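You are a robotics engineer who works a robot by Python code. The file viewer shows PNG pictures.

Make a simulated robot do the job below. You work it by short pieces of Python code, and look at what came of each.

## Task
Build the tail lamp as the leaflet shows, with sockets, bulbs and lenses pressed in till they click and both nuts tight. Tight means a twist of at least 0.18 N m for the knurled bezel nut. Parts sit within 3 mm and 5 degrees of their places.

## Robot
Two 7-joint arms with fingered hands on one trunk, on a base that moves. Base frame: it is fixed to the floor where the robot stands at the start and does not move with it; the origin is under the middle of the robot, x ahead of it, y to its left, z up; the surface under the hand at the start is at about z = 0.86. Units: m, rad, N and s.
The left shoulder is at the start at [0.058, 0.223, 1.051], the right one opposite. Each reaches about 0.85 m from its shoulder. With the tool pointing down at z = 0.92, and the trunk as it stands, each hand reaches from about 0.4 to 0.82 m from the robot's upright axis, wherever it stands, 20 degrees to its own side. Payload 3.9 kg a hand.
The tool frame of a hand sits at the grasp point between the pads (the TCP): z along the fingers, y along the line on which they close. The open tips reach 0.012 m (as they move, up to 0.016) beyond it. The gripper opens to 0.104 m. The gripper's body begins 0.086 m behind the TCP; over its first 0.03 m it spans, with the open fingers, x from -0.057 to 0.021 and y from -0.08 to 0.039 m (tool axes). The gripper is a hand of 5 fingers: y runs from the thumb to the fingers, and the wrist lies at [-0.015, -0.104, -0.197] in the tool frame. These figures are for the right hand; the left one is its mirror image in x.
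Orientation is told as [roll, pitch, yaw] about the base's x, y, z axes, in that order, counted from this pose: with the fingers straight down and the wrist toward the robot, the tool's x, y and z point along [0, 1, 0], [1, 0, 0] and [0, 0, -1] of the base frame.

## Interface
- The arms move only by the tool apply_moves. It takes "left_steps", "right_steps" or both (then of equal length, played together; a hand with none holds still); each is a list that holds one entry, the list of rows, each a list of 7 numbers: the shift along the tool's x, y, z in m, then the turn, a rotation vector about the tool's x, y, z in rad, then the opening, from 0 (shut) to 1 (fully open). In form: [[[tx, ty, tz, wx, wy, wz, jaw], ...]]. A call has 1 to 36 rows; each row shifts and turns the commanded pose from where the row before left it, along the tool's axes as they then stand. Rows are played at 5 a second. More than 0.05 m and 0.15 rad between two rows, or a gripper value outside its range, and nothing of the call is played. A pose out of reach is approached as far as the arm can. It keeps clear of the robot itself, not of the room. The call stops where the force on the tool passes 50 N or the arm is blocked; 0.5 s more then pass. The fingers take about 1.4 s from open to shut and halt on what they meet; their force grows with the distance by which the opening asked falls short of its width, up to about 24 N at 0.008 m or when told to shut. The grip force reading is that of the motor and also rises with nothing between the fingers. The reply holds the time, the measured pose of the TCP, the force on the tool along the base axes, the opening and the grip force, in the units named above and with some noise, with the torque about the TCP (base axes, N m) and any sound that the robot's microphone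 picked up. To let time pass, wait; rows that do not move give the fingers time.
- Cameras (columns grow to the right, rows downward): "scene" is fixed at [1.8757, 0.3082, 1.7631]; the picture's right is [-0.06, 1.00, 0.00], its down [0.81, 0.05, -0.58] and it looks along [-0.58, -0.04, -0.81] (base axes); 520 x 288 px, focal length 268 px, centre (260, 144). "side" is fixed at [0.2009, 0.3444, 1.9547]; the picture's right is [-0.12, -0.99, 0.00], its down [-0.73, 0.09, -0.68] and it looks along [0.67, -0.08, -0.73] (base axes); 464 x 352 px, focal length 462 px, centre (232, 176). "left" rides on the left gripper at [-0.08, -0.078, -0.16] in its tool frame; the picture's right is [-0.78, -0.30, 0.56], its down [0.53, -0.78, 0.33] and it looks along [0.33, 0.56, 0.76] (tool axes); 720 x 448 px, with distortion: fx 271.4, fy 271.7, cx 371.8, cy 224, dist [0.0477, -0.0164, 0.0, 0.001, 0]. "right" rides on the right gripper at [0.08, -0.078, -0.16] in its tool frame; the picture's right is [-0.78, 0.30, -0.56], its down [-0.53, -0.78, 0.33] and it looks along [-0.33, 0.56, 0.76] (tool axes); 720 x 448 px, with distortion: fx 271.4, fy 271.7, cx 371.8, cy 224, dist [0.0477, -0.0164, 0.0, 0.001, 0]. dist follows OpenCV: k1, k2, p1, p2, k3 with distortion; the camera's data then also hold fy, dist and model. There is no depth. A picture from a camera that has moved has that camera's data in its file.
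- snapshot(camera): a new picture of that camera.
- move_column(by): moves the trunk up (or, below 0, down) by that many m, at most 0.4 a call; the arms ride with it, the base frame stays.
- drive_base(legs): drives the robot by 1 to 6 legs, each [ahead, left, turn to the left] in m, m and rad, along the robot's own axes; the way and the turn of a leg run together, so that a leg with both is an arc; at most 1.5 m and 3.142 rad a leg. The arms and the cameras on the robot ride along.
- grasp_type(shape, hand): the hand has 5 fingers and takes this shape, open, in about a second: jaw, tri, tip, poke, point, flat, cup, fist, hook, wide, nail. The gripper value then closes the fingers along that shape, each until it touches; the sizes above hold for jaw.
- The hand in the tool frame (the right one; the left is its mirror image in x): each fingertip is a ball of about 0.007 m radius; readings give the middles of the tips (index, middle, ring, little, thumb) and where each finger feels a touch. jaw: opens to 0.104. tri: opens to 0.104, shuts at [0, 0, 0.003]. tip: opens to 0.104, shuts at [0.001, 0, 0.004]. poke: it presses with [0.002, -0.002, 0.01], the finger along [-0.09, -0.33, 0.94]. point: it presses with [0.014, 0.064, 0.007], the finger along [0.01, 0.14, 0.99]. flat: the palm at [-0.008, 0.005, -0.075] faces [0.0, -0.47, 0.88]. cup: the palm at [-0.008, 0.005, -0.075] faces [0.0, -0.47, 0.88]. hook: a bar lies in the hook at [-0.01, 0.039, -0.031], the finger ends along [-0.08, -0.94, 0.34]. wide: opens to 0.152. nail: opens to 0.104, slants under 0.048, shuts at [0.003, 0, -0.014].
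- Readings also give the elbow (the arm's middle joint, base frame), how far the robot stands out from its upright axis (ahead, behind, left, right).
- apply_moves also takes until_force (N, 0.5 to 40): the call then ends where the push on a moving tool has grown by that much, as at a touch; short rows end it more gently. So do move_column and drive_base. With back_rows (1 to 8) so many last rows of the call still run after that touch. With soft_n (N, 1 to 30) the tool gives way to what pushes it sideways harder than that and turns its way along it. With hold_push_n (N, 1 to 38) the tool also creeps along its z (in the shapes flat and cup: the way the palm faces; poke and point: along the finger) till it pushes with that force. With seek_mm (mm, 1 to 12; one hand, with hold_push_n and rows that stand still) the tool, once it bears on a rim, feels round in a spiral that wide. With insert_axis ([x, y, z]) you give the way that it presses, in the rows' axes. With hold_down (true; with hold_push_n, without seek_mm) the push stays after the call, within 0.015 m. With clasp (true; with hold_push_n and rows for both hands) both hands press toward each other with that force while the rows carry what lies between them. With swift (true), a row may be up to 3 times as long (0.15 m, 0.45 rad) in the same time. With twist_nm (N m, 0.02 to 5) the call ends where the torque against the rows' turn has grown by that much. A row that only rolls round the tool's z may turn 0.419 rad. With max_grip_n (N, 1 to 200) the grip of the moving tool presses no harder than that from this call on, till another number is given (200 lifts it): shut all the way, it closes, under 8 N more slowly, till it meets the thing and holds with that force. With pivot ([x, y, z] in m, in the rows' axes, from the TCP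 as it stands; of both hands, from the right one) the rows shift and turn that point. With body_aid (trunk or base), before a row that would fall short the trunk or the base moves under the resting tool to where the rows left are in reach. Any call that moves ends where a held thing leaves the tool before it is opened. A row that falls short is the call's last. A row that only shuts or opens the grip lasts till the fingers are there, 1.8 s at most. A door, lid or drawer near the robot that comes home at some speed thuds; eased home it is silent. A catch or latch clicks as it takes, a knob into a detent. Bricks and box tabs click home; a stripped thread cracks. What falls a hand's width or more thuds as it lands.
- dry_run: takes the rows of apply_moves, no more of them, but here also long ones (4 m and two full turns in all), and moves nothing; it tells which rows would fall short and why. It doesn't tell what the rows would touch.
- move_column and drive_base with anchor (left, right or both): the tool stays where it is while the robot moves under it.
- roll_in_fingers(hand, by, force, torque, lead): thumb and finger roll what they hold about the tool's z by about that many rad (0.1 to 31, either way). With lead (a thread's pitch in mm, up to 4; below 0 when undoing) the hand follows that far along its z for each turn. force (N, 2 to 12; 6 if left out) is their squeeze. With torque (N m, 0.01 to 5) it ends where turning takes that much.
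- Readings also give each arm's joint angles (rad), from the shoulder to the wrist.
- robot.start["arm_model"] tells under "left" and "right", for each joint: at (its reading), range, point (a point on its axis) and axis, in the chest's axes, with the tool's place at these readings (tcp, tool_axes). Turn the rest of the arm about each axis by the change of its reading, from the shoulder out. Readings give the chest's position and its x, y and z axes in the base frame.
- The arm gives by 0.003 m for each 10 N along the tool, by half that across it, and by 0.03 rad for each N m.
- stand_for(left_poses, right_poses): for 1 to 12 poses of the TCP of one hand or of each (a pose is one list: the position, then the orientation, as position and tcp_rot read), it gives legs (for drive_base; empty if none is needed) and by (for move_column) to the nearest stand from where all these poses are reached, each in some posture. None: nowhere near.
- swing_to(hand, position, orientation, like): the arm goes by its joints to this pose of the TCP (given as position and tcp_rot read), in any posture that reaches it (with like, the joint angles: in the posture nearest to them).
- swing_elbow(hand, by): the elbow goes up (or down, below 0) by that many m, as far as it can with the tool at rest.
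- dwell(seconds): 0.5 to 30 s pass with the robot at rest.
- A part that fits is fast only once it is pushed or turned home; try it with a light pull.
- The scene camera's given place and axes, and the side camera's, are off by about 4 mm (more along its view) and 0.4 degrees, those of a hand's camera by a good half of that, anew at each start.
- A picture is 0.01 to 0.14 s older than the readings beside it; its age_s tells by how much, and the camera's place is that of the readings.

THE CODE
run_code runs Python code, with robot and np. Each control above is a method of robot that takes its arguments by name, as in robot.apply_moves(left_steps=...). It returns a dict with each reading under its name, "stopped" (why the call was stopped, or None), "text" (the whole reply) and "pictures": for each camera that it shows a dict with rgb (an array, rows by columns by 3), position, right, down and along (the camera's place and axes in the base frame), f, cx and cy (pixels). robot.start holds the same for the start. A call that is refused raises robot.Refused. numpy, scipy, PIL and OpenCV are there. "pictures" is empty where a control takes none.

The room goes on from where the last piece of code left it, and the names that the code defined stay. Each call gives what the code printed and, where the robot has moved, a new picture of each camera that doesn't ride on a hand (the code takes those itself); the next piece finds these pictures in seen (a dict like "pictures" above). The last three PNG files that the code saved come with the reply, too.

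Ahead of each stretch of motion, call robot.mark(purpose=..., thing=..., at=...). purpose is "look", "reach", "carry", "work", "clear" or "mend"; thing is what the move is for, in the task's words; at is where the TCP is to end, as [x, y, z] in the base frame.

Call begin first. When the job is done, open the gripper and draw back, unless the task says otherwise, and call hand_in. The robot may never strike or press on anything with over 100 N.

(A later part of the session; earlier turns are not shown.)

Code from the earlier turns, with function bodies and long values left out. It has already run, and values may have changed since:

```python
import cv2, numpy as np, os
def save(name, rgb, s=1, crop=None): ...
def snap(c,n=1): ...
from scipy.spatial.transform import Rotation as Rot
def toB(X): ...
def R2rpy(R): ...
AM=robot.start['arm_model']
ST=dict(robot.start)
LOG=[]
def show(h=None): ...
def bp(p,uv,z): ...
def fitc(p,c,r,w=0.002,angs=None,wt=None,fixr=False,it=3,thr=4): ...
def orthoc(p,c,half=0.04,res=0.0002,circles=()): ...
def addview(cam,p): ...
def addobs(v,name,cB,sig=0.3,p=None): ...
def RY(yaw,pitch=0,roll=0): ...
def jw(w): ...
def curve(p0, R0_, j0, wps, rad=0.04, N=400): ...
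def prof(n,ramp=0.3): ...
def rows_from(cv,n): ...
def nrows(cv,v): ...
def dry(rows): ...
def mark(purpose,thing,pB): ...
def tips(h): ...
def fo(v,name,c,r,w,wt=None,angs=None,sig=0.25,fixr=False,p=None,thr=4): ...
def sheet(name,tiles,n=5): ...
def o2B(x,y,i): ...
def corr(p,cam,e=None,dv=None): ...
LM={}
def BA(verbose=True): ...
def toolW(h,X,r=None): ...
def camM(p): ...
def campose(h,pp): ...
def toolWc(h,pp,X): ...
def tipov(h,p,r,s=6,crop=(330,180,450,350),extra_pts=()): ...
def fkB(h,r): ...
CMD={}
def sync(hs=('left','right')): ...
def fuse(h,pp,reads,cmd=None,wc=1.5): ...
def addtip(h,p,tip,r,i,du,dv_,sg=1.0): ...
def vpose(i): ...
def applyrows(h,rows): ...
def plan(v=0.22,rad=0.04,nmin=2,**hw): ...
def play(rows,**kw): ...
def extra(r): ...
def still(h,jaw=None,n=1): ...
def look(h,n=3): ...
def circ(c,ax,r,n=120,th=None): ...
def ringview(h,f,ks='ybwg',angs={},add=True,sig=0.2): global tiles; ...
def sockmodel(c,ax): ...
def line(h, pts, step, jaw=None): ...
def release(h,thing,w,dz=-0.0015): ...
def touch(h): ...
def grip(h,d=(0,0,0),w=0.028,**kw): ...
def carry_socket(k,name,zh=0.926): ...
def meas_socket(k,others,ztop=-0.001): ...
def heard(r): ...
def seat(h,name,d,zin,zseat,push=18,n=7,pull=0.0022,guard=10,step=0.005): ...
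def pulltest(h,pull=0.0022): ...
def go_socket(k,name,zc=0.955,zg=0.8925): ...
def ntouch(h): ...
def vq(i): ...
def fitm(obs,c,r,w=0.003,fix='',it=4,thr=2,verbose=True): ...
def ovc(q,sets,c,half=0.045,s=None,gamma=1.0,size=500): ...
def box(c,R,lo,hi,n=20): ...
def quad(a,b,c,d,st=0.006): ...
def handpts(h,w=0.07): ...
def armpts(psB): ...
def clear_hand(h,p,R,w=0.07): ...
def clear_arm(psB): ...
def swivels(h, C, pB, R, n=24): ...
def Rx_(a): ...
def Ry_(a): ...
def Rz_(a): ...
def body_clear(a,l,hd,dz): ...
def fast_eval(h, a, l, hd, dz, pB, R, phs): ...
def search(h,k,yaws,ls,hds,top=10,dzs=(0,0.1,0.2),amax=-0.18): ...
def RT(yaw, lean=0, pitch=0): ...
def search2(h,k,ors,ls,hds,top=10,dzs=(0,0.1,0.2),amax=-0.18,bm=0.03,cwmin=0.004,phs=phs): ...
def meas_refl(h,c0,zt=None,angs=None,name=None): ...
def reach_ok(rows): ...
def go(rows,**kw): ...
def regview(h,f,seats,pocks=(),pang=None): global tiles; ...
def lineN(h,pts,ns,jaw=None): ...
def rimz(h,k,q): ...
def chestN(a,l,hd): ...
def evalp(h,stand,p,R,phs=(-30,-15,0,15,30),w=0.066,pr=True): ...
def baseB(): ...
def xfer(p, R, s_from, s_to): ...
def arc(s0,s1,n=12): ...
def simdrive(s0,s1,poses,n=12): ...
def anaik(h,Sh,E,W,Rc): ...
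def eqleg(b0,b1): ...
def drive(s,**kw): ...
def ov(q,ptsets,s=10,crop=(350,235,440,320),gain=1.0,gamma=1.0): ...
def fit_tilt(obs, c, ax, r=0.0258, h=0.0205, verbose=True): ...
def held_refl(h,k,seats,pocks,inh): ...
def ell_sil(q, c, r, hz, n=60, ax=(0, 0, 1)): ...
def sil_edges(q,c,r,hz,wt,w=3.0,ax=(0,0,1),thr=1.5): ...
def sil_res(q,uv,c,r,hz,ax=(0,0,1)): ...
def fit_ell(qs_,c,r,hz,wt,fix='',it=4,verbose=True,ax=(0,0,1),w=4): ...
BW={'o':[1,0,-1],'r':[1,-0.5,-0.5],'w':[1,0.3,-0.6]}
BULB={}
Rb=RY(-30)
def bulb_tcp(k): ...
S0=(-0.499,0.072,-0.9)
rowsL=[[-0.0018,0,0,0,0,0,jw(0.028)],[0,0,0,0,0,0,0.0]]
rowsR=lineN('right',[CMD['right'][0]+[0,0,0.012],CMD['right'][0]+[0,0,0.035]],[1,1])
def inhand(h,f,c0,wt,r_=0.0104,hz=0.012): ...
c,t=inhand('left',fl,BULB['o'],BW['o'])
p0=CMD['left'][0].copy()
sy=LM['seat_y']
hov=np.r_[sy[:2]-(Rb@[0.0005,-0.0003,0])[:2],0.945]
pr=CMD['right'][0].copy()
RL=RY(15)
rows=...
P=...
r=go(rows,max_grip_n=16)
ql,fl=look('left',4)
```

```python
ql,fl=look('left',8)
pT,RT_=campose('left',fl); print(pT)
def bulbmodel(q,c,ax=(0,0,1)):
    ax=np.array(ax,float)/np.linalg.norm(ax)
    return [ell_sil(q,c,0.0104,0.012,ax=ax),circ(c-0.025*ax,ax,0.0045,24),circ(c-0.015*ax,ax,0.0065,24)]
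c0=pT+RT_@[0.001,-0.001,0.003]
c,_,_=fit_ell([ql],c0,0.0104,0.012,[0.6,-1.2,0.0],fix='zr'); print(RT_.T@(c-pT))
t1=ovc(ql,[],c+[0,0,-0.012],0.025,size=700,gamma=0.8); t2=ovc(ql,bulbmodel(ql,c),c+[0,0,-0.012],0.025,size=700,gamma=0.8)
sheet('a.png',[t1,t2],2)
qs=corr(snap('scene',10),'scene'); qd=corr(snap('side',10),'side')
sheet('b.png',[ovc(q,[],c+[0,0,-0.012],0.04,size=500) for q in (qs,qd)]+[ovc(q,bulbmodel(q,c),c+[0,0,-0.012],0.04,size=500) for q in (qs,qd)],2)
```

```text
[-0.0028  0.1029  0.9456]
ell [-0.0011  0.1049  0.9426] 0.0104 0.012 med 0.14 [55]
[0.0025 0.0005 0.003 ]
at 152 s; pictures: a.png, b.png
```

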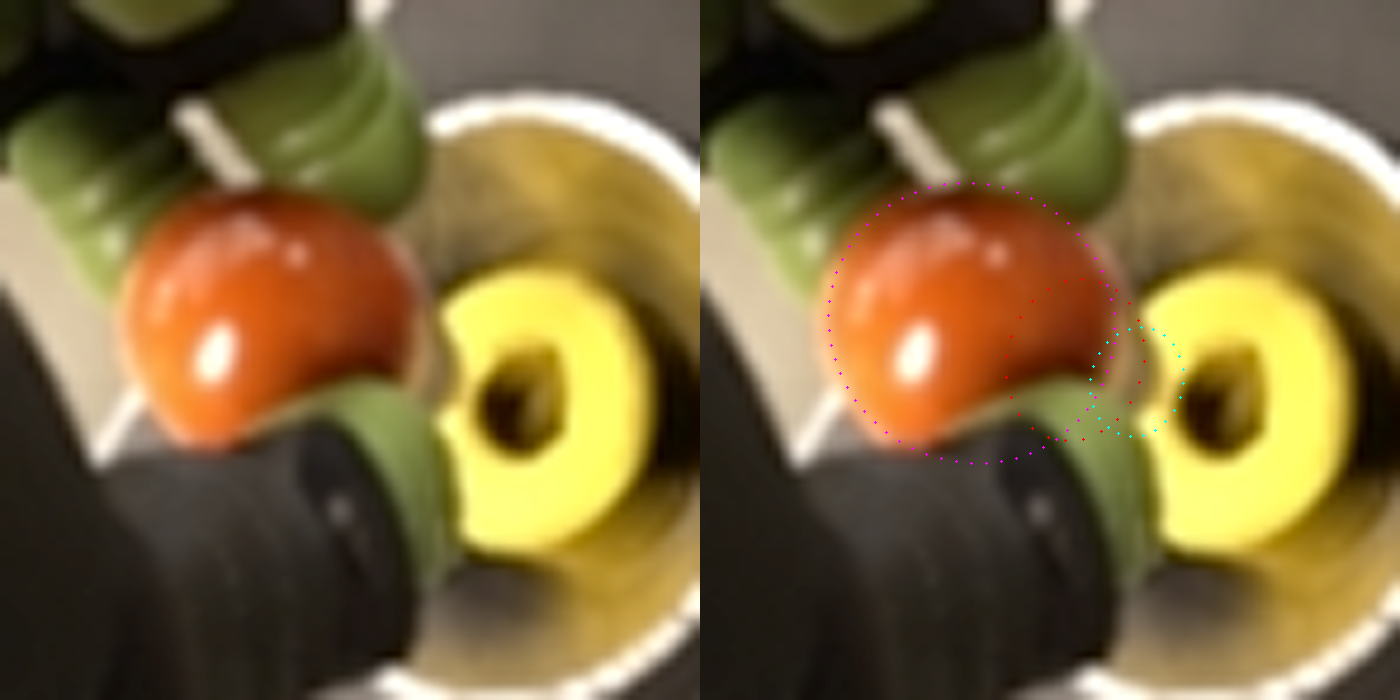

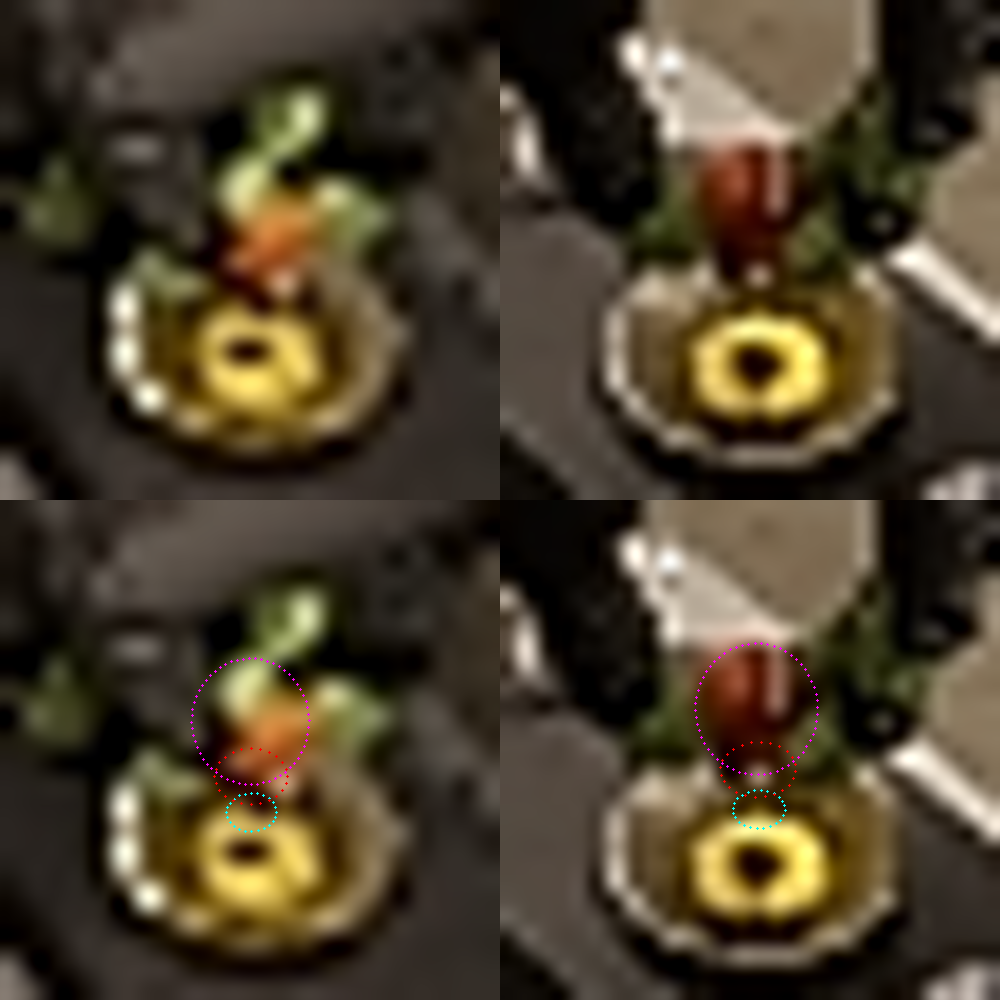

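```python
def socktop(q,k,wt=None):
    c0=LM['seat_'+k].copy()
    c1,r1=fitm([(q,None,[-1,-1,-1])],c0,0.005,0.002,fix='z',thr=1)
    return c1
s1=socktop(ql,'y')
s2,r2=fitm([(ql,np.arange(100,330,4),[1,1,-1])],LM['seat_y'],0.012,0.002,fix='z')
save('a.png',ovc(ql,[circ(s1,[0,0,1],0.005,30),circ(s2,[0,0,1],r2,40),circ(s2,[0,0,1],r2,th=np.arange(100,330,4))],s1,0.025,size=600))
print(s1-c,s2-c)
```

```text
fit [-0.0021  0.1039  0.9048] 0.0047 med 0.11 [60]
fit [-0.0023  0.1042  0.9048] 0.0121 med 0.1 [58]
[-0.001  -0.001  -0.0378] [-0.0011 -0.0007 -0.0378]
at 152 s; pictures: a.png
```

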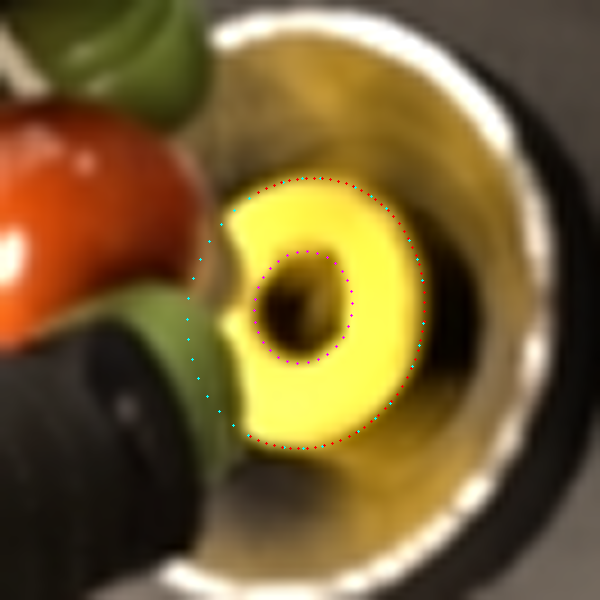

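```python
d=np.array([-0.0011,-0.0009]); p0=CMD['left'][0].copy(); xy=p0[:2]+d
mark('carry','amber bulb',[*xy,0.924])
r=go({'left':line('left',[np.r_[xy,p0[2]-0.005],np.r_[xy,0.9235]],[0.005,0.003])},until_force=4); show('left'); tips('left')
ql,fl=look('left',4)
save('a.png',ovc(ql,[circ(s1,[0,0,1],0.005,30)],s1+[0,0,0.012],0.03,size=700,gamma=0.8))
```

```text
> left_touch: [[-0.005, 0.0075, 0.004], [0.0067, 0.0099, 0.0042], -, -, [0.0004, -0.0103, 0.0024]]
cmd left [-0.0036  0.1023  0.9235] [ -0.02  -0.01 -29.98] cmd-read mm [ 0.5  0.1 -1.7] n 12 rms 0.9
left p [-0.0041  0.1021  0.9252] rpy [  0.1  -0.2 -30.1] F [-0.   0.1 -0.4] M [0.01 0.02 0.01] w 0.0124 gf 15.4 q [1.049, 0.469, -1.004, 1.857, 0.759, -1.422, 0.602] elb [-0.215  0.425  1.016]
t 153.9 base [-0.499   0.0723] -0.9 chest z 1.1691 stopped None
left [[-0.0072, 0.0107, 0.0042], [0.0098, 0.0137, 0.0045], [0.0246, -0.0037, -0.0661], [0.037, -0.0041, -0.071], [-0.0005, -0.0154, 0.0025]]
at 154 s; pictures: scene, side, a.png
```

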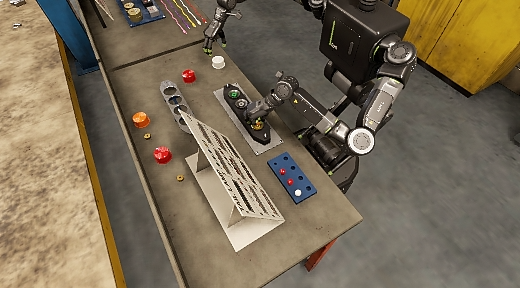

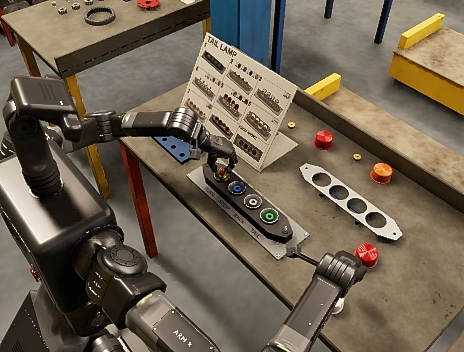

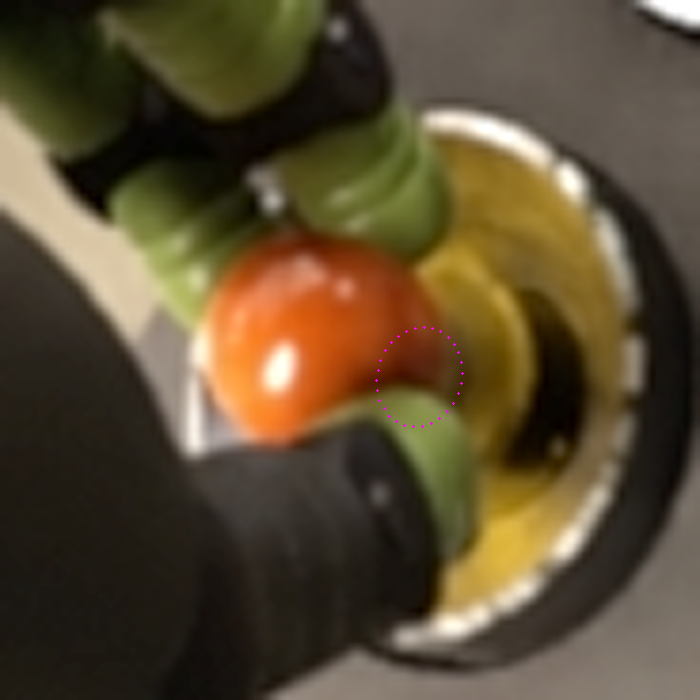

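```python
mark('work','amber bulb',[*xy,0.918])
r=play({'left':still('left',None,7)},hold_push_n=14); show('left'); tips('left'); print(heard(r))
ql,fl=look('left',4)
save('a.png',ovc(ql,[circ(s1,[0,0,1],0.005,30)],s1+[0,0,0.012],0.03,size=700,gamma=0.8))
```

```text
> left_mean force: [0.57, 1.09, 10.72]
   > left_touch: [[-0.0048, 0.0064, 0.0035], [0.0073, 0.0094, 0.0026], -, -, [0.0001, -0.0103, 0.0021]]
   > right_mean force: [0.11, -0.05, 0.13]
   > heard: snap
cmd left [-0.0036  0.1018  0.912 ] [ -0.    -0.01 -30.01] cmd-read mm [ 0.7 -0.2 -8. ] n 12 rms 0.86
left p [-0.0043  0.1019  0.92  ] rpy [  0.1  -0.6 -30.3] F [-1.4  1.8 13.6] M [0.03 0.04 0.02] w 0.0134 gf 15.5 q [1.035, 0.469, -1.007, 1.855, 0.745, -1.407, 0.602] elb [-0.217  0.426  1.015]
t 155.6 base [-0.499   0.0723] -0.9 chest z 1.17 stopped None
left [[-0.0077, 0.0103, 0.0026], [0.0095, 0.0113, 0.0031], [0.0246, -0.0037, -0.0661], [0.037, -0.0041, -0.071], [-0.0005, -0.0154, 0.0025]]
['heard: snap']
at 156 s; pictures: scene, side, a.png
```

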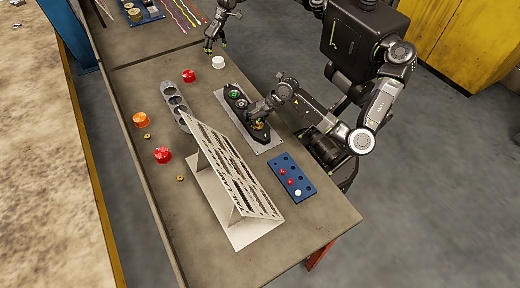

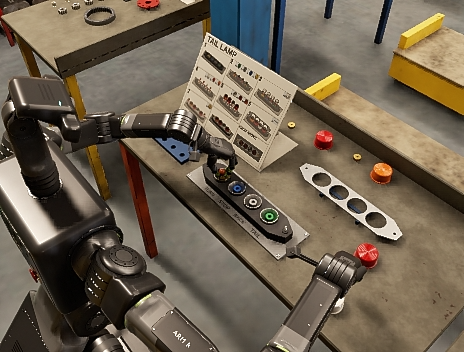

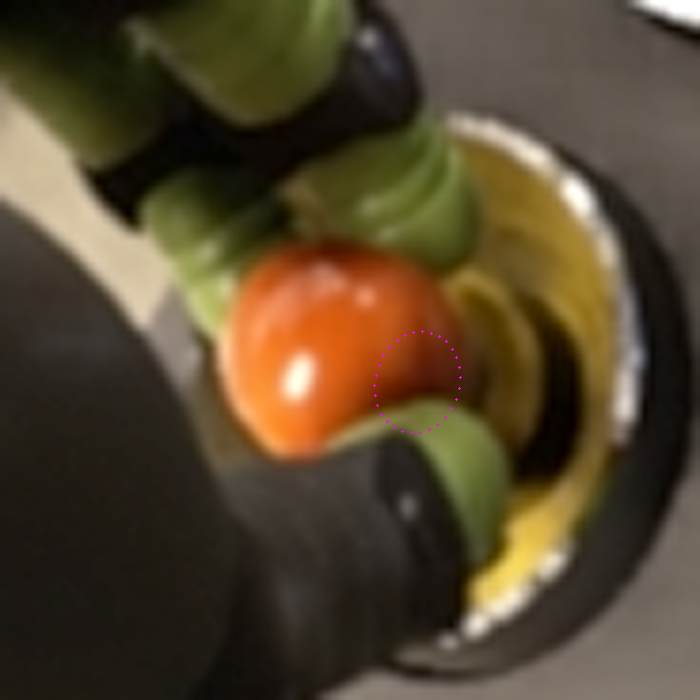

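```python
ok=pulltest('left',0.003); print(ok)
```

```text
> left_mean force: [-0.51, 0.56, -3.81]
   > left_touch: [[-0.0051, 0.0077, 0.0037], [0.007, 0.0094, 0.005], -, -, [0.0006, -0.0109, 0.0021]]
   > right_mean force: [-0.25, -0.25, -0.23]
cmd left [-0.0037  0.1018  0.9234] [ -0.06  -0.02 -30.01] cmd-read mm [-0.2  0.5  1.2] n 12 rms 0.88
left p [-0.0035  0.1013  0.9222] rpy [  0.2  -0.1 -30.1] F [-0.1 -0.1 -4.3] M [ 0.02  0.02 -0.03] w 0.0126 gf 16.0 q [1.042, 0.468, -1.005, 1.857, 0.754, -1.422, 0.602] elb [-0.213  0.424  1.012]
t 157.1 base [-0.499   0.0723] -0.9 chest z 1.1696 stopped None
pull -3.81
True
at 157 s; pictures: scene, side
```

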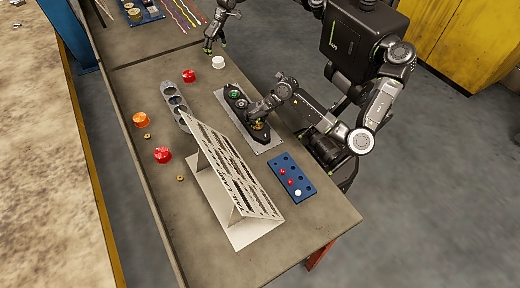

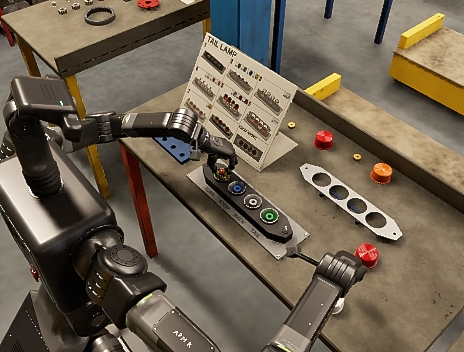

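```python
BOFF=np.array([0,0.0007,0.0027])
def tobulb(k,prev,name):
    r=play({'left':release('left',prev,0.030,dz=-0.0005)})
    p0=CMD['left'][0].copy(); t=bulb_tcp(k)
    mark('reach',name,t)
    rows=plan(left=[(np.r_[p0[:2],0.958],Rb,jw(0.036)),(np.r_[t[:2],0.958],Rb,None),(t,Rb,None)],v=0.2,rad=0.028)
    P=p0.copy()
    for x in rows['left']: P=P+Rb@np.array(x[:3]); print(P.round(3),end=' ')
    r=go(rows); show('left'); tips('left')
    q,f=look('left',4)
    c,t=inhand('left',f,BULB[k],BW[k[0]] if k[0]!='r' else [0.6,-1.2,0]); print(c,t)
    save('a.png',ovc(q,[ell_sil(q,c,0.0104,0.012)],c,0.035,size=600)); return c,t
c,t=tobulb('r1','amber bulb','red bulb')
```

```text
cmd left [-0.0036  0.1021  0.9228] [ -0.03  -0.01 -30.01] cmd-read mm [-0.5  1.1  0. ] n 12 rms 0.82
[-0.004  0.102  0.93 ] [-0.003  0.106  0.948] [-0.     0.133  0.958] [0.004 0.173 0.958] [0.009 0.213 0.958] [0.013 0.252 0.958] [0.017 0.292 0.958] [0.021 0.326 0.952] [0.022 0.335 0.924] [0.022 0.335 0.902] [0.022 0.335 0.895] cmd left [0.0219 0.3348 0.8944] [  0.01   0.01 -29.99] cmd-read mm [ 0.2 -0.3 -2.2] n 12 rms 0.89
left p [0.0217 0.3351 0.8966] rpy [  0.2  -0.2 -30.2] F [-0.4 -0.7  1.4] M [-0.01 -0.01 -0.01] w 0.0354 gf 0.1 q [0.85, 0.97, -0.771, 1.765, 1.14, -1.119, 0.087] elb [-0.319  0.556  1.041]
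t 163.0 base [-0.499   0.0723] -0.9 chest z 1.1691 stopped None
left [[-0.0094, 0.0244, 0.0041], [0.0077, 0.0245, 0.0033], [0.0251, -0.0067, -0.0562], [0.0357, -0.0082, -0.0625], [-0.0002, -0.0259, 0.003]]
ell [0.0217 0.3338 0.8922] 0.0104 0.012 med 0.14 [60]
[0.0217 0.3338 0.8922] [-0.0004  0.0006  0.0034]
at 163 s; pictures: scene, side, a.png
```

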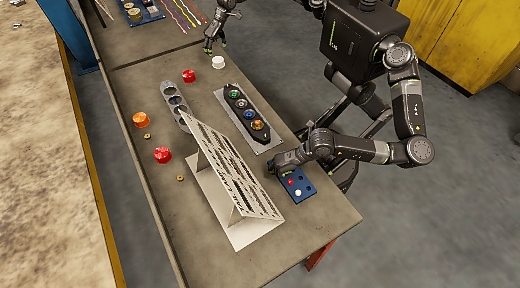

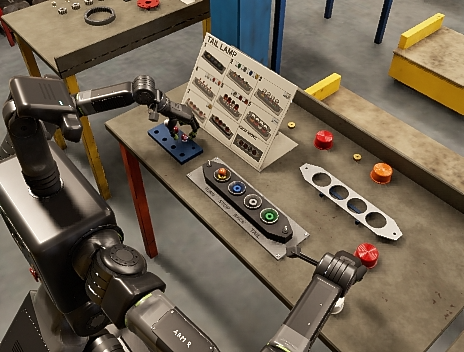

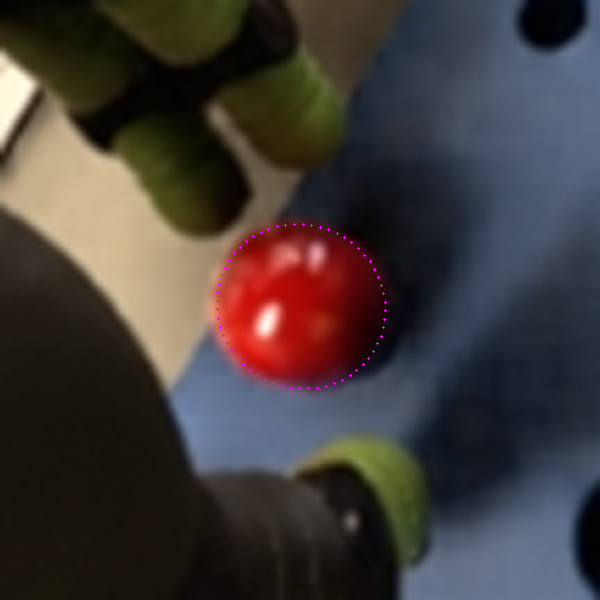

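```python
BWh={'o':[0.6,-1.2,0],'r':[0.6,-1.2,0],'w':[1,0.3,-0.6]}
def carrybulb(k,name,col,zc=0.972):
    r=play({'left':still('left',0.0,1)+still('left',0.0,1)},max_grip_n=16); show('left'); tips('left')
    assert ntouch('left')>=3 and ST['left_grip_width']>0.009
    p0=CMD['left'][0].copy(); s=LM['seat_'+k]
    hov=np.r_[s[:2]-(Rb@[0.0012,0.0003,0])[:2],0.943]
    mark('carry',name,hov)
    rows=plan(left=[(np.r_[p0[:2],zc],Rb,None),(np.r_[hov[:2],zc],Rb,None),(hov,Rb,None)],v=0.2,rad=0.032)
    P=p0.copy()
    for x in rows['left']: P=P+Rb@np.array(x[:3]); print(P.round(3),end=' ')
    r=go(rows); show('left'); tips('left')
    return measbulb(k,col)
def measbulb(k,col):
    q,f=look('left',6); pT,RT_=campose('left',f)
    c,_,_=fit_ell([q],pT+RT_@[0.001,0,0.003],0.0104,0.012,BWh[col],fix='zr'); print('in hand',RT_.T@(c-pT))
    s1=socktop(q,k); print('d',s1-c)
    ax=np.array([0,0,1.]); mod=[ell_sil(q,c,0.0104,0.012),circ(c-0.0207*ax,ax,0.0045,24),circ(s1,ax,0.0047,30)]
    sheet('a.png',[ovc(q,[],c+[0,0,-0.014],0.027,size=600,gamma=0.8),ovc(q,mod,c+[0,0,-0.014],0.027,size=600,gamma=0.8)],2)
    return (s1-c)[:2]
d=carrybulb('b','red bulb','r')
```

```text
> left_mean force: [0.01, -0.27, 0.13]
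   > left_touch: [[-0.0054, 0.008, 0.0038], [0.0064, 0.01, 0.004], -, -, [0.0008, -0.01, 0.003]]
   > right_mean force: [-0.03, -0.05, 0.13]
cmd left [0.022  0.3347 0.8948] [  0.03   0.   -30.  ] cmd-read mm [ 0.4 -0.4 -1.8] n 12 rms 0.87
left p [0.0216 0.3351 0.8966] rpy [  0.2  -0.2 -30.2] F [-0.2 -0.6  0.9] M [ 0.05  0.   -0.02] w 0.0132 gf 11.7 q [0.85, 0.97, -0.771, 1.765, 1.14, -1.119, 0.087] elb [-0.319  0.556  1.041]
t 164.8 base [-0.499   0.0723] -0.9 chest z 1.169 stopped None
left [[-0.0083, 0.0122, 0.0036], [0.0096, 0.0125, 0.0034], [0.0253, -0.0072, -0.0592], [0.0358, -0.0089, -0.0652], [-0.0008, -0.0152, 0.0024]]
[0.022 0.335 0.902] [0.022 0.335 0.924] [0.022 0.331 0.957] [0.02  0.306 0.972] [0.016 0.267 0.972] [0.013 0.227 0.972] [0.009 0.188 0.972] [0.006 0.148 0.972] [0.002 0.109 0.972] [-0.001  0.069  0.972] [-0.004  0.039  0.966] [-0.004  0.033  0.95 ] [-0.004  0.033  0.943]    > left_touch: [[-0.0066, 0.009, 0.0035], [0.0058, 0.0088, 0.0047], -, -, [0.0013, -0.0081, 0.0029]]
cmd left [-0.004   0.0331  0.9428] [  0.01   0.01 -30.  ] cmd-read mm [-1.7 -1.1 -0.8] n 12 rms 0.9
left p [-0.0023  0.0342  0.9436] rpy [  0.2  -0.2 -30.2] F [ 0.5 -0.1  0.3] M [ 0.02 -0.02  0.01] w 0.0124 gf 16.3 q [1.131, 0.279, -1.054, 1.747, 0.716, -1.484, 0.674] elb [-0.185  0.363  1.029]
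t 168.6 base [-0.499   0.0723] -0.9 chest z 1.1691 stopped None
left [[-0.0079, 0.0124, 0.0041], [0.0093, 0.012, 0.0032], [0.0255, -0.0038, -0.0663], [0.037, -0.0061, -0.0713], [0.0007, -0.0138, 0.0031]]
ell [-0.0035  0.0332  0.9404] 0.0104 0.012 med 0.13 [52]
in hand [-0.0003 -0.0006  0.003 ]
fit [-0.005   0.0336  0.9056] 0.0053 med 0.29 [60]
d [-0.0015  0.0004 -0.0348]
at 169 s; pictures: scene, side, a.png
```

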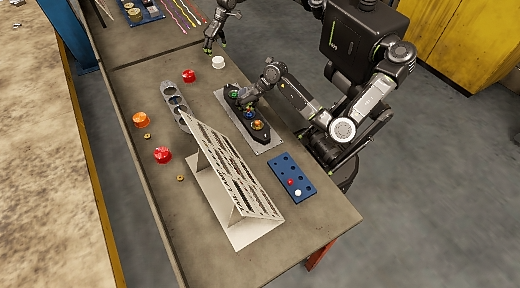

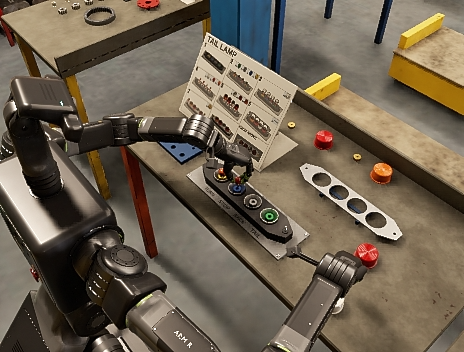

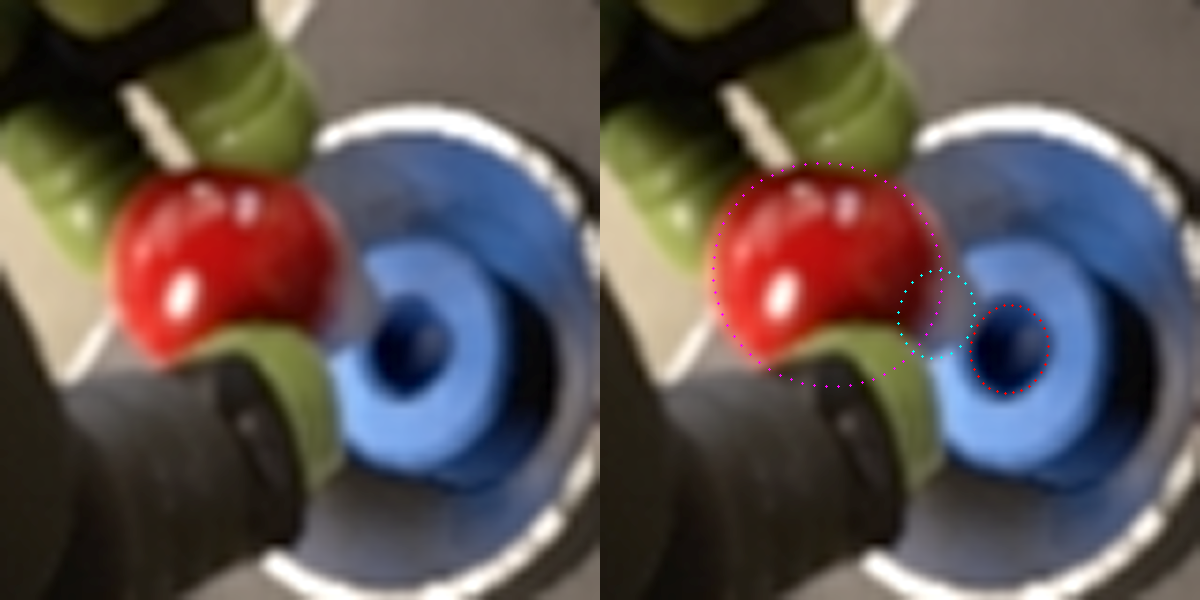

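```python
def seatbulb(name,d):
    p0=CMD['left'][0].copy(); xy=p0[:2]+np.array(d)
    mark('carry',name,[*xy,0.9225])
    r=go({'left':line('left',[np.r_[xy,p0[2]-0.005],np.r_[xy,0.9225]],[0.005,0.004])},until_force=4); show('left')
    if r['stopped'] and CMD['left'][0][2]>0.9235: print('EARLY'); return False
    mark('work',name,[*xy,0.919])
    r=play({'left':still('left',None,6)},hold_push_n=14); show('left')
    if not heard(r): print('NO CLICK'); return False
    return pulltest('left',0.003)
ok=seatbulb('red bulb',d); print(ok)
```

```text
> left_touch: [[-0.0056, 0.0088, 0.0035], [0.0047, 0.0089, 0.0056], -, -, [0.0018, -0.0094, 0.002]]
   > heard: snap
   > stopped in row 6 (left hand): the force on the tool changed by as much as was asked; the commanded pose now lies on the row's line, as far along as the tool got
STOPPED stopped in row 6 (left hand): the force on the tool changed by as much as was asked; the commanded pose now lies on the row's line, as far along as the tool got
cmd left [-0.0058  0.0332  0.9247] [ -0.02  -0.01 -29.99] cmd-read mm [-1.8 -0.7 -0.4] n 12 rms 0.85
left p [-0.0039  0.0339  0.9251] rpy [  0.2  -0.2 -30.1] F [ 0.4  0.7 -0.3] M [ 0.01 -0.01  0.02] w 0.0138 gf 16.2 q [1.096, 0.284, -1.072, 1.751, 0.684, -1.456, 0.679] elb [-0.191  0.366  1.019]
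t 170.6 base [-0.4989  0.0724] -0.9 chest z 1.1691 stopped stopped in row 6 (left hand): the force on the tool changed by as much as was asked; the commanded pose now lies on the row's line, as far along as the tool got
EARLY
False
at 171 s; pictures: scene, side
```

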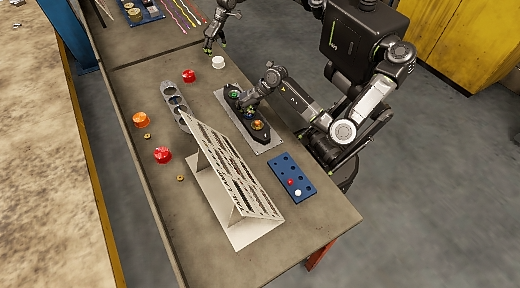

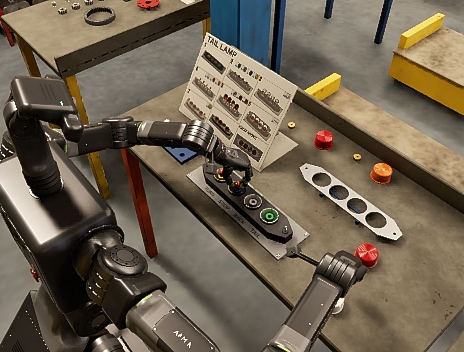

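```python
q,f=look('left',6); pT,RT_=campose('left',f); tips('left')
s=LM['seat_b']
# both bulbs: height from the seat's known xy
def bulbz(q,k,col,z0=0.919):
    c,_,_=fit_ell([q],np.r_[LM['seat_'+k][:2],z0],0.0104,0.012,BWh[col],fix='zr',verbose=False)
    o=toB(q['position']); u=c-o; 
    t=np.dot(LM['seat_'+k][:2]-o[:2],u[:2])/np.dot(u[:2],u[:2]); X=o+t*u; print(k,'glass',X,'miss',(X[:2]-LM['seat_'+k][:2]).round(4)); return X
X=bulbz(q,'b','r'); print(RT_.T@(X-pT))
qd=corr(snap('side',8),'side'); qs=corr(snap('scene',8),'scene')
save('a.png',q['rgb'],3,crop=(230,120,530,380))
sheet('b.png',[ovc(qq,[ell_sil(qq,np.r_[LM['seat_'+k][:2],0.919],0.0104,0.012) for k in 'yb'],[0,0.07,0.915],0.07,size=600) for qq in (qs,qd)],2)
```

```text
left [[-0.0079, 0.0124, 0.0041], [0.0093, 0.012, 0.0032], [0.0255, -0.0038, -0.0663], [0.037, -0.0061, -0.0713], [0.0017, -0.0137, 0.0022]]
b glass [-0.0033  0.0336  0.9197] miss [ 0. -0.]
[0.0008 0.001  0.0053]
at 171 s; pictures: a.png, b.png
```

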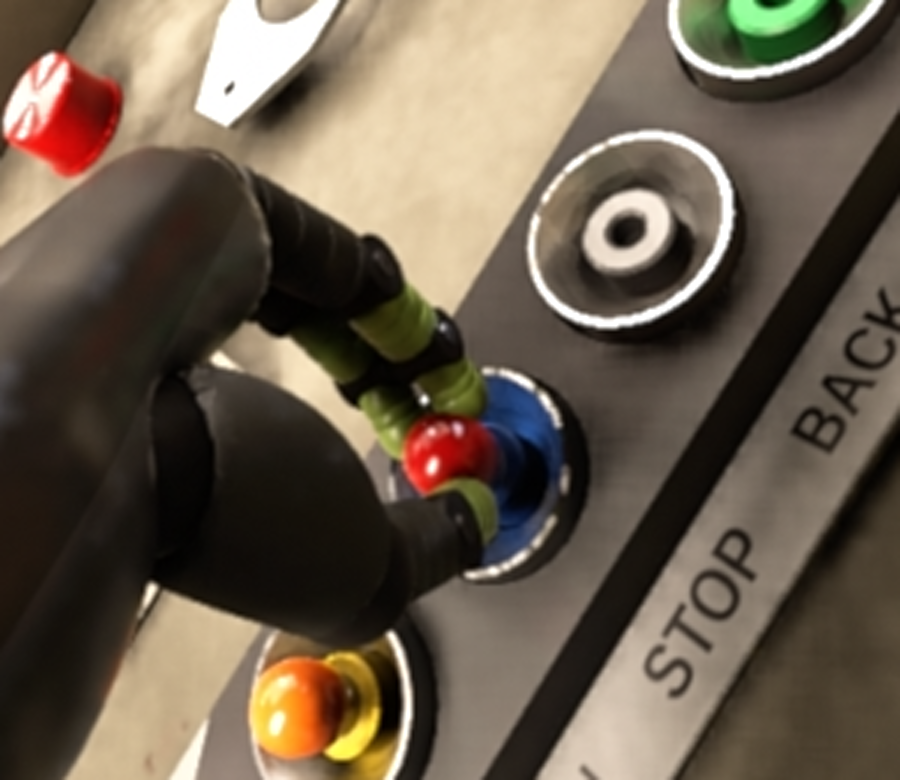

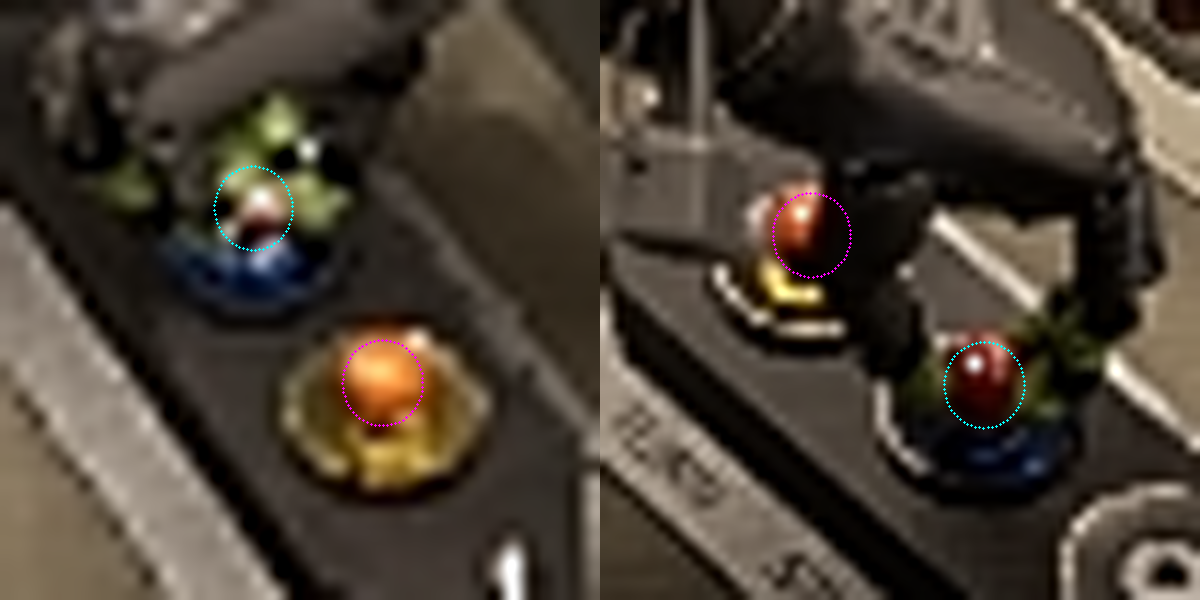

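```python
X=bulbz(q,'y','o')
mark('work','red bulb',[*CMD['left'][0][:2],0.922])
r=play({'left':still('left',None,4)},hold_push_n=10); show('left')
ok=pulltest('left',0.0035); print(ok)
q,f=look('left',6); X=bulbz(q,'b','r'); X=bulbz(q,'y','o')
```

```text
y glass [-0.0033  0.105   0.9182] miss [-0.0008  0.0009]
   > left_mean force: [1.78, -0.12, 7.24]
   > left_touch: [[-0.0061, 0.0072, 0.0031], [0.0053, 0.0091, 0.0052], -, -, [0.0009, -0.0101, 0.0023]]
   > right_mean force: [-0.04, -0.13, -0.18]
cmd left [-0.005   0.0333  0.9182] [  0.01  -0.02 -30.01] cmd-read mm [ 0.   0.2 -5.8] n 12 rms 0.98
left p [-0.005   0.0331  0.924 ] rpy [  0.2  -0.5 -30.2] F [ 0.4  1.4 10. ] M [0.   0.02 0.01] w 0.0138 gf 16.1 q [1.091, 0.286, -1.073, 1.751, 0.677, -1.447, 0.679] elb [-0.192  0.369  1.016]
t 171.9 base [-0.499   0.0723] -0.9 chest z 1.1691 stopped None
   > left_mean force: [-0.38, -0.01, -4.76]
   > left_touch: [[-0.0073, 0.0088, 0.0032], [0.0051, 0.0092, 0.0073], -, -, [0.0001, -0.0093, 0.0028]]
   > right_mean force: [-0.4, -0.06, -0.07]
cmd left [-0.005   0.0331  0.9281] [  0.    -0.03 -30.01] cmd-read mm [-0.5 -0.8  2.4] n 12 rms 0.94
left p [-0.0046  0.0339  0.9257] rpy [  0.2   0.1 -30.2] F [-1.   0.5 -5.4] M [0.03 0.01 0.01] w 0.0121 gf 16.1 q [1.096, 0.286, -1.068, 1.754, 0.686, -1.459, 0.677] elb [-0.192  0.368  1.019]
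t 173.2 base [-0.499   0.0723] -0.9 chest z 1.1686 stopped None
pull -4.76
True
b glass [-0.0033  0.0337  0.9192] miss [-0.      0.0001]
y glass [-0.0029  0.1045  0.9189] miss [-0.0004  0.0005]
at 173 s; pictures: scene, side
```

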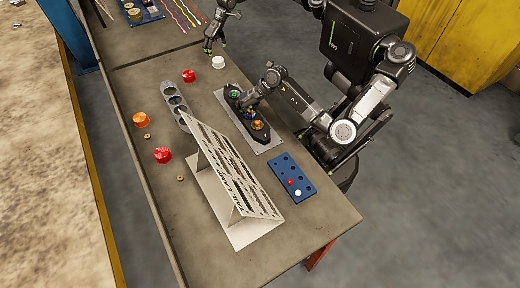

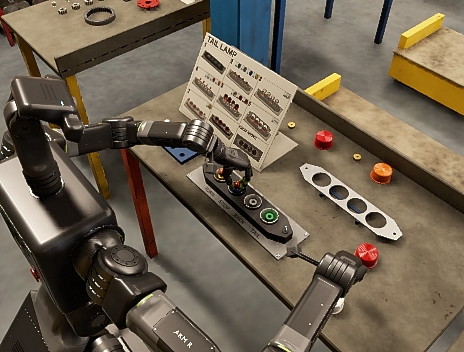

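```python
def tobulb(k,prev,name,dz=-0.0015):
    r=play({'left':release('left',prev,0.030,dz=dz)})
    p0=CMD['left'][0].copy(); t=bulb_tcp(k)
    mark('reach',name,t)
    rows=plan(left=[(np.r_[p0[:2],0.962],None,jw(0.036)),(np.r_[t[:2],0.962],Rb,None),(t,Rb,None)],v=0.23,rad=0.028)
    P,R=CMD['left']; P=P.copy()
    for x in rows['left']: P=P+R@np.array(x[:3]); R=R@Rot.from_rotvec(x[3:6]).as_matrix(); print(P.round(3),end=' ')
    r=go(rows); show('left'); tips('left')
    q,f=look('left',4)
    c,t=inhand('left',f,BULB[k],BWh[k[0]]); print(c,t)
    save('a.png',ovc(q,[ell_sil(q,c,0.0104,0.012)],c,0.035,size=600)); return c,t
for yaw in (-30,-45,-60):
    evalp('left',S0,(-0.004,-0.107,0.924),RY(yaw)); evalp('left',S0,(-0.004,-0.107,0.972),RY(yaw))
print(AM['left']['range'])
c,t=tobulb('r2','red bulb','red bulb')
```

```text
[-0.004 -0.107  0.924] hand 183 wall 413 arm [62, 106, 143, 143, 143] marg ['0.31j2', '0.35j2', '0.36j2', '0.33j2', '0.28j2'] q4 [np.float64(1.36)] elb [[-0.15, 0.25, 1.14]]
[-0.004 -0.107  0.972] hand 200 wall 417 arm [86, 131, 173, 173, 173] marg ['0.30j2', '0.34j2', '0.36j2', '0.34j2', '0.30j2'] q4 [np.float64(1.37)] elb [[-0.15, 0.26, 1.17]]
[-0.004 -0.107  0.924] hand 187 wall 418 arm [63, 106, 143, 143, 143] marg ['0.35j2', '0.39j2', '0.40j2', '0.38j2', '0.32j2'] q4 [np.float64(1.35)] elb [[-0.15, 0.27, 1.14]]
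[-0.004 -0.107  0.972] hand 203 wall 424 arm [87, 131, 173, 173, 173] marg ['0.34j2', '0.39j2', '0.41j2', '0.39j2', '0.34j2'] q4 [np.float64(1.36)] elb [[-0.15, 0.27, 1.17]]
[-0.004 -0.107  0.924] hand 195 wall 415 arm [67, 109, 143, 143, 143] marg ['0.37j2', '0.41j2', '0.42j2', '0.40j2', '0.34j2'] q4 [np.float64(1.28)] elb [[-0.15, 0.27, 1.14]]
[-0.004 -0.107  0.972] hand 211 wall 423 arm [92, 133, 173, 173, 173] marg ['0.36j2', '0.41j2', '0.42j2', '0.41j2', '0.36j2'] q4 [np.float64(1.3)] elb [[-0.15, 0.28, 1.17]]
[[-1.15192, 2.96706], [-0.40143, 2.56563], [-2.56563, 2.56563], [0.03491, 2.51327], [-2.86234, 2.86234], [-2.00713, 2.00713], [-3.00197, 3.00197]]
cmd left [-0.0052  0.0331  0.9267] [ -0.    -0.01 -29.97] cmd-read mm [-0.4  0.1  0.1] n 12 rms 0.88
[-0.005  0.033  0.935] [-0.005  0.039  0.954] [-0.002  0.071  0.962] [0.001 0.115 0.962] [0.005 0.159 0.962] [0.008 0.203 0.962] [0.011 0.247 0.962] [0.015 0.291 0.962] [0.018 0.335 0.962] [0.021 0.375 0.958] [0.022 0.385 0.927] [0.022 0.385 0.903] [0.022 0.385 0.895] cmd left [0.0225 0.3845 0.8947] [  0.03  -0.02 -29.98] cmd-read mm [-0.2 -4.5  0.5] n 12 rms 0.92
left p [0.0228 0.3889 0.8942] rpy [  0.1  -0.1 -30.2] F [ 0.1 -1.5  0.5] M [-0.02  0.01 -0.01] w 0.0349 gf 0.1 q [0.798, 1.04, -0.696, 1.686, 1.25, -1.089, -0.075] elb [-0.339  0.566  1.051]
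t 178.0 base [-0.499   0.0723] -0.9 chest z 1.1685 stopped None
left [[-0.0089, 0.025, 0.0039], [0.0094, 0.0249, 0.0034], [0.0244, -0.0069, -0.0559], [0.0361, -0.0079, -0.0621], [0.0, -0.0263, 0.0036]]
ell [0.0205 0.3827 0.8923] 0.0104 0.012 med 0.22 [60]
[0.0205 0.3827 0.8923] [-0.0043  0.0002  0.0027]
at 178 s; pictures: scene, side, a.png
```

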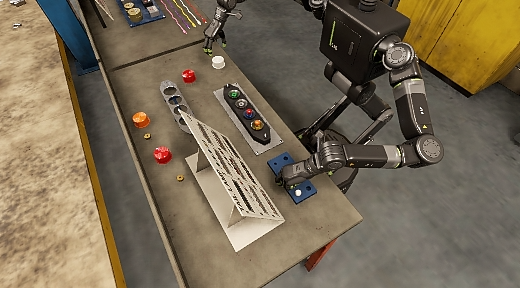

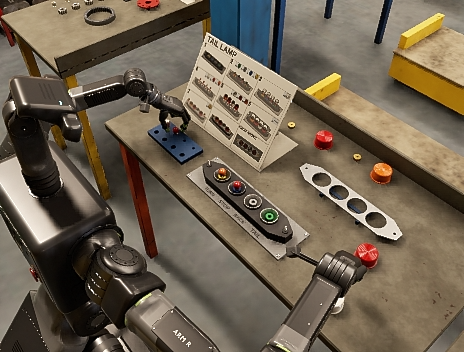

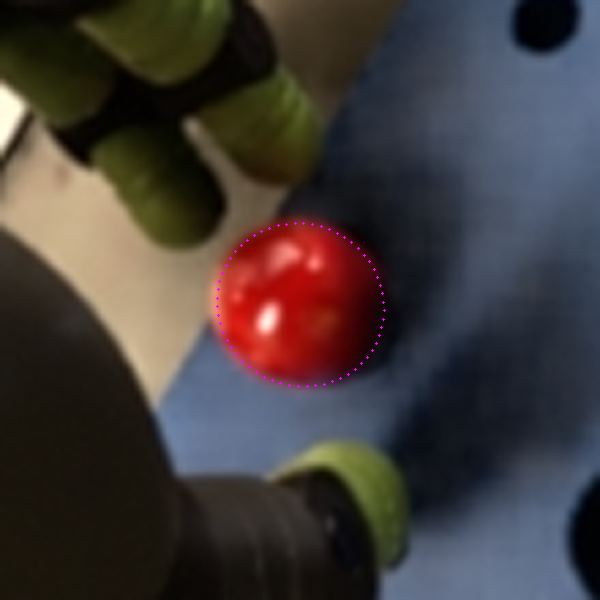

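```python
r=play({'left':[[-0.0036,0,0,0,0,0,jw(0.029)]]}); show('left')
q,f=look('left',4); c,t=inhand('left',f,BULB['r2'],BWh['r']); print(c,t)
```

```text
cmd left [0.0204 0.3817 0.8945] [  0.02  -0.   -30.01] cmd-read mm [-1.5 -2.   0.7] n 12 rms 0.93
left p [0.0219 0.3837 0.8938] rpy [  0.1  -0.1 -30.1] F [-0.2  0.2 -1.2] M [-0.03 -0.02  0.  ] w 0.0284 gf 0.1 q [0.792, 1.042, -0.698, 1.702, 1.241, -1.087, -0.058] elb [-0.338  0.571  1.049]
t 178.6 base [-0.499   0.0723] -0.9 chest z 1.1686 stopped None
ell [0.0215 0.3825 0.8923] 0.0104 0.012 med 0.14 [60]
[0.0215 0.3825 0.8923] [0.0003 0.0003 0.0018]
at 179 s; pictures: scene, side
```

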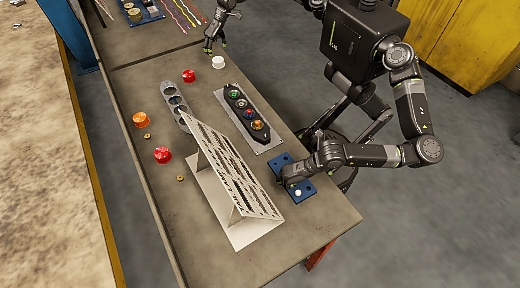

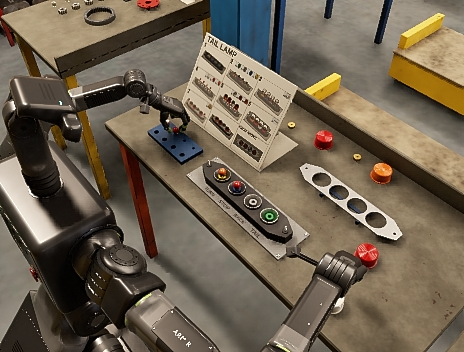

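```python
def carrybulb(k,name,col,zc=0.974):
    r=play({'left':still('left',0.0,1)+still('left',0.0,1)},max_grip_n=16); show('left'); tips('left')
    assert ntouch('left')>=3 and ST['left_grip_width']>0.009
    p0=CMD['left'][0].copy(); s=LM['seat_'+k]
    hov=np.r_[s[:2]-(Rb@[0.0012,0.0008,0])[:2],0.943]
    mark('carry',name,hov)
    rows=plan(left=[(np.r_[p0[:2],zc],Rb,None),(np.r_[hov[:2],zc],Rb,None),(hov,Rb,None)],v=0.22,rad=0.032)
    P=p0.copy()
    for x in rows['left']: P=P+Rb@np.array(x[:3]); print(P.round(3),end=' ')
    r=go(rows); show('left'); tips('left')
    return measbulb(k,col)
d=carrybulb('g','red bulb','r')
```

```text
> left_mean force: [0.04, 0.04, 0.23]
   > left_touch: [[-0.0059, 0.0081, 0.0038], [0.0067, 0.0104, 0.0044], -, -, [0.0001, -0.0087, 0.0028]]
   > right_mean force: [0.05, -0.03, 0.0]
cmd left [0.0206 0.3815 0.8944] [ -0.03  -0.01 -29.99] cmd-read mm [-1.3 -2.2  0.7] n 12 rms 0.9
left p [0.0219 0.3837 0.8937] rpy [  0.1  -0.1 -30.2] F [ 1.2 -0.4  0.2] M [0.01 0.01 0.02] w 0.0132 gf 11.5 q [0.792, 1.042, -0.698, 1.702, 1.241, -1.087, -0.059] elb [-0.338  0.571  1.049]
t 180.0 base [-0.499   0.0723] -0.9 chest z 1.1685 stopped None
left [[-0.0092, 0.0123, 0.0028], [0.0085, 0.0138, 0.0041], [0.0255, -0.0064, -0.0589], [0.036, -0.0076, -0.0653], [0.0001, -0.0141, 0.0029]]
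[0.021 0.382 0.902] [0.021 0.382 0.925] [0.02  0.378 0.96 ] [0.019 0.35  0.974] [0.017 0.308 0.974] [0.015 0.266 0.974] [0.012 0.224 0.974] [0.01  0.182 0.974] [0.008 0.14  0.974] [0.006 0.098 0.974] [0.004 0.057 0.974] [0.001 0.015 0.974] [-0.001 -0.027  0.974] [-0.003 -0.069  0.974] [-0.005 -0.101  0.968] [-0.005 -0.108  0.951] [-0.005 -0.108  0.943]    > left_touch: [[-0.0064, 0.0071, 0.0037], [0.0082, 0.0087, 0.0033], -, -, [0.0011, -0.0094, 0.0027]]
cmd left [-0.0053 -0.1067  0.9427] [  0.03   0.01 -30.  ] cmd-read mm [-0.6 -0.6  0.5] n 12 rms 0.82
left p [-0.0047 -0.1061  0.9422] rpy [  0.2  -0.1 -30.1] F [ 1.3  0.3 -0.1] M [-0.01 -0.01  0.  ] w 0.0116 gf 11.3 q [1.344, -0.058, -1.321, 1.382, 0.757, -1.344, 0.873] elb [-0.159  0.25   1.083]
t 184.5 base [-0.499   0.0723] -0.9 chest z 1.1689 stopped None
left [[-0.009, 0.0112, 0.0043], [0.0087, 0.0133, 0.0042], [0.0243, -0.004, -0.0651], [0.0373, -0.0047, -0.0714], [-0.0002, -0.0151, 0.0026]]
ell [-0.0039 -0.1046  0.9392] 0.0104 0.012 med 0.21 [55]
in hand [0.002 0.    0.003]
fit [-0.0045 -0.1059  0.904 ] 0.0047 med 0.2 [60]
d [-0.0007 -0.0013 -0.0352]
at 185 s; pictures: scene, side, a.png
```

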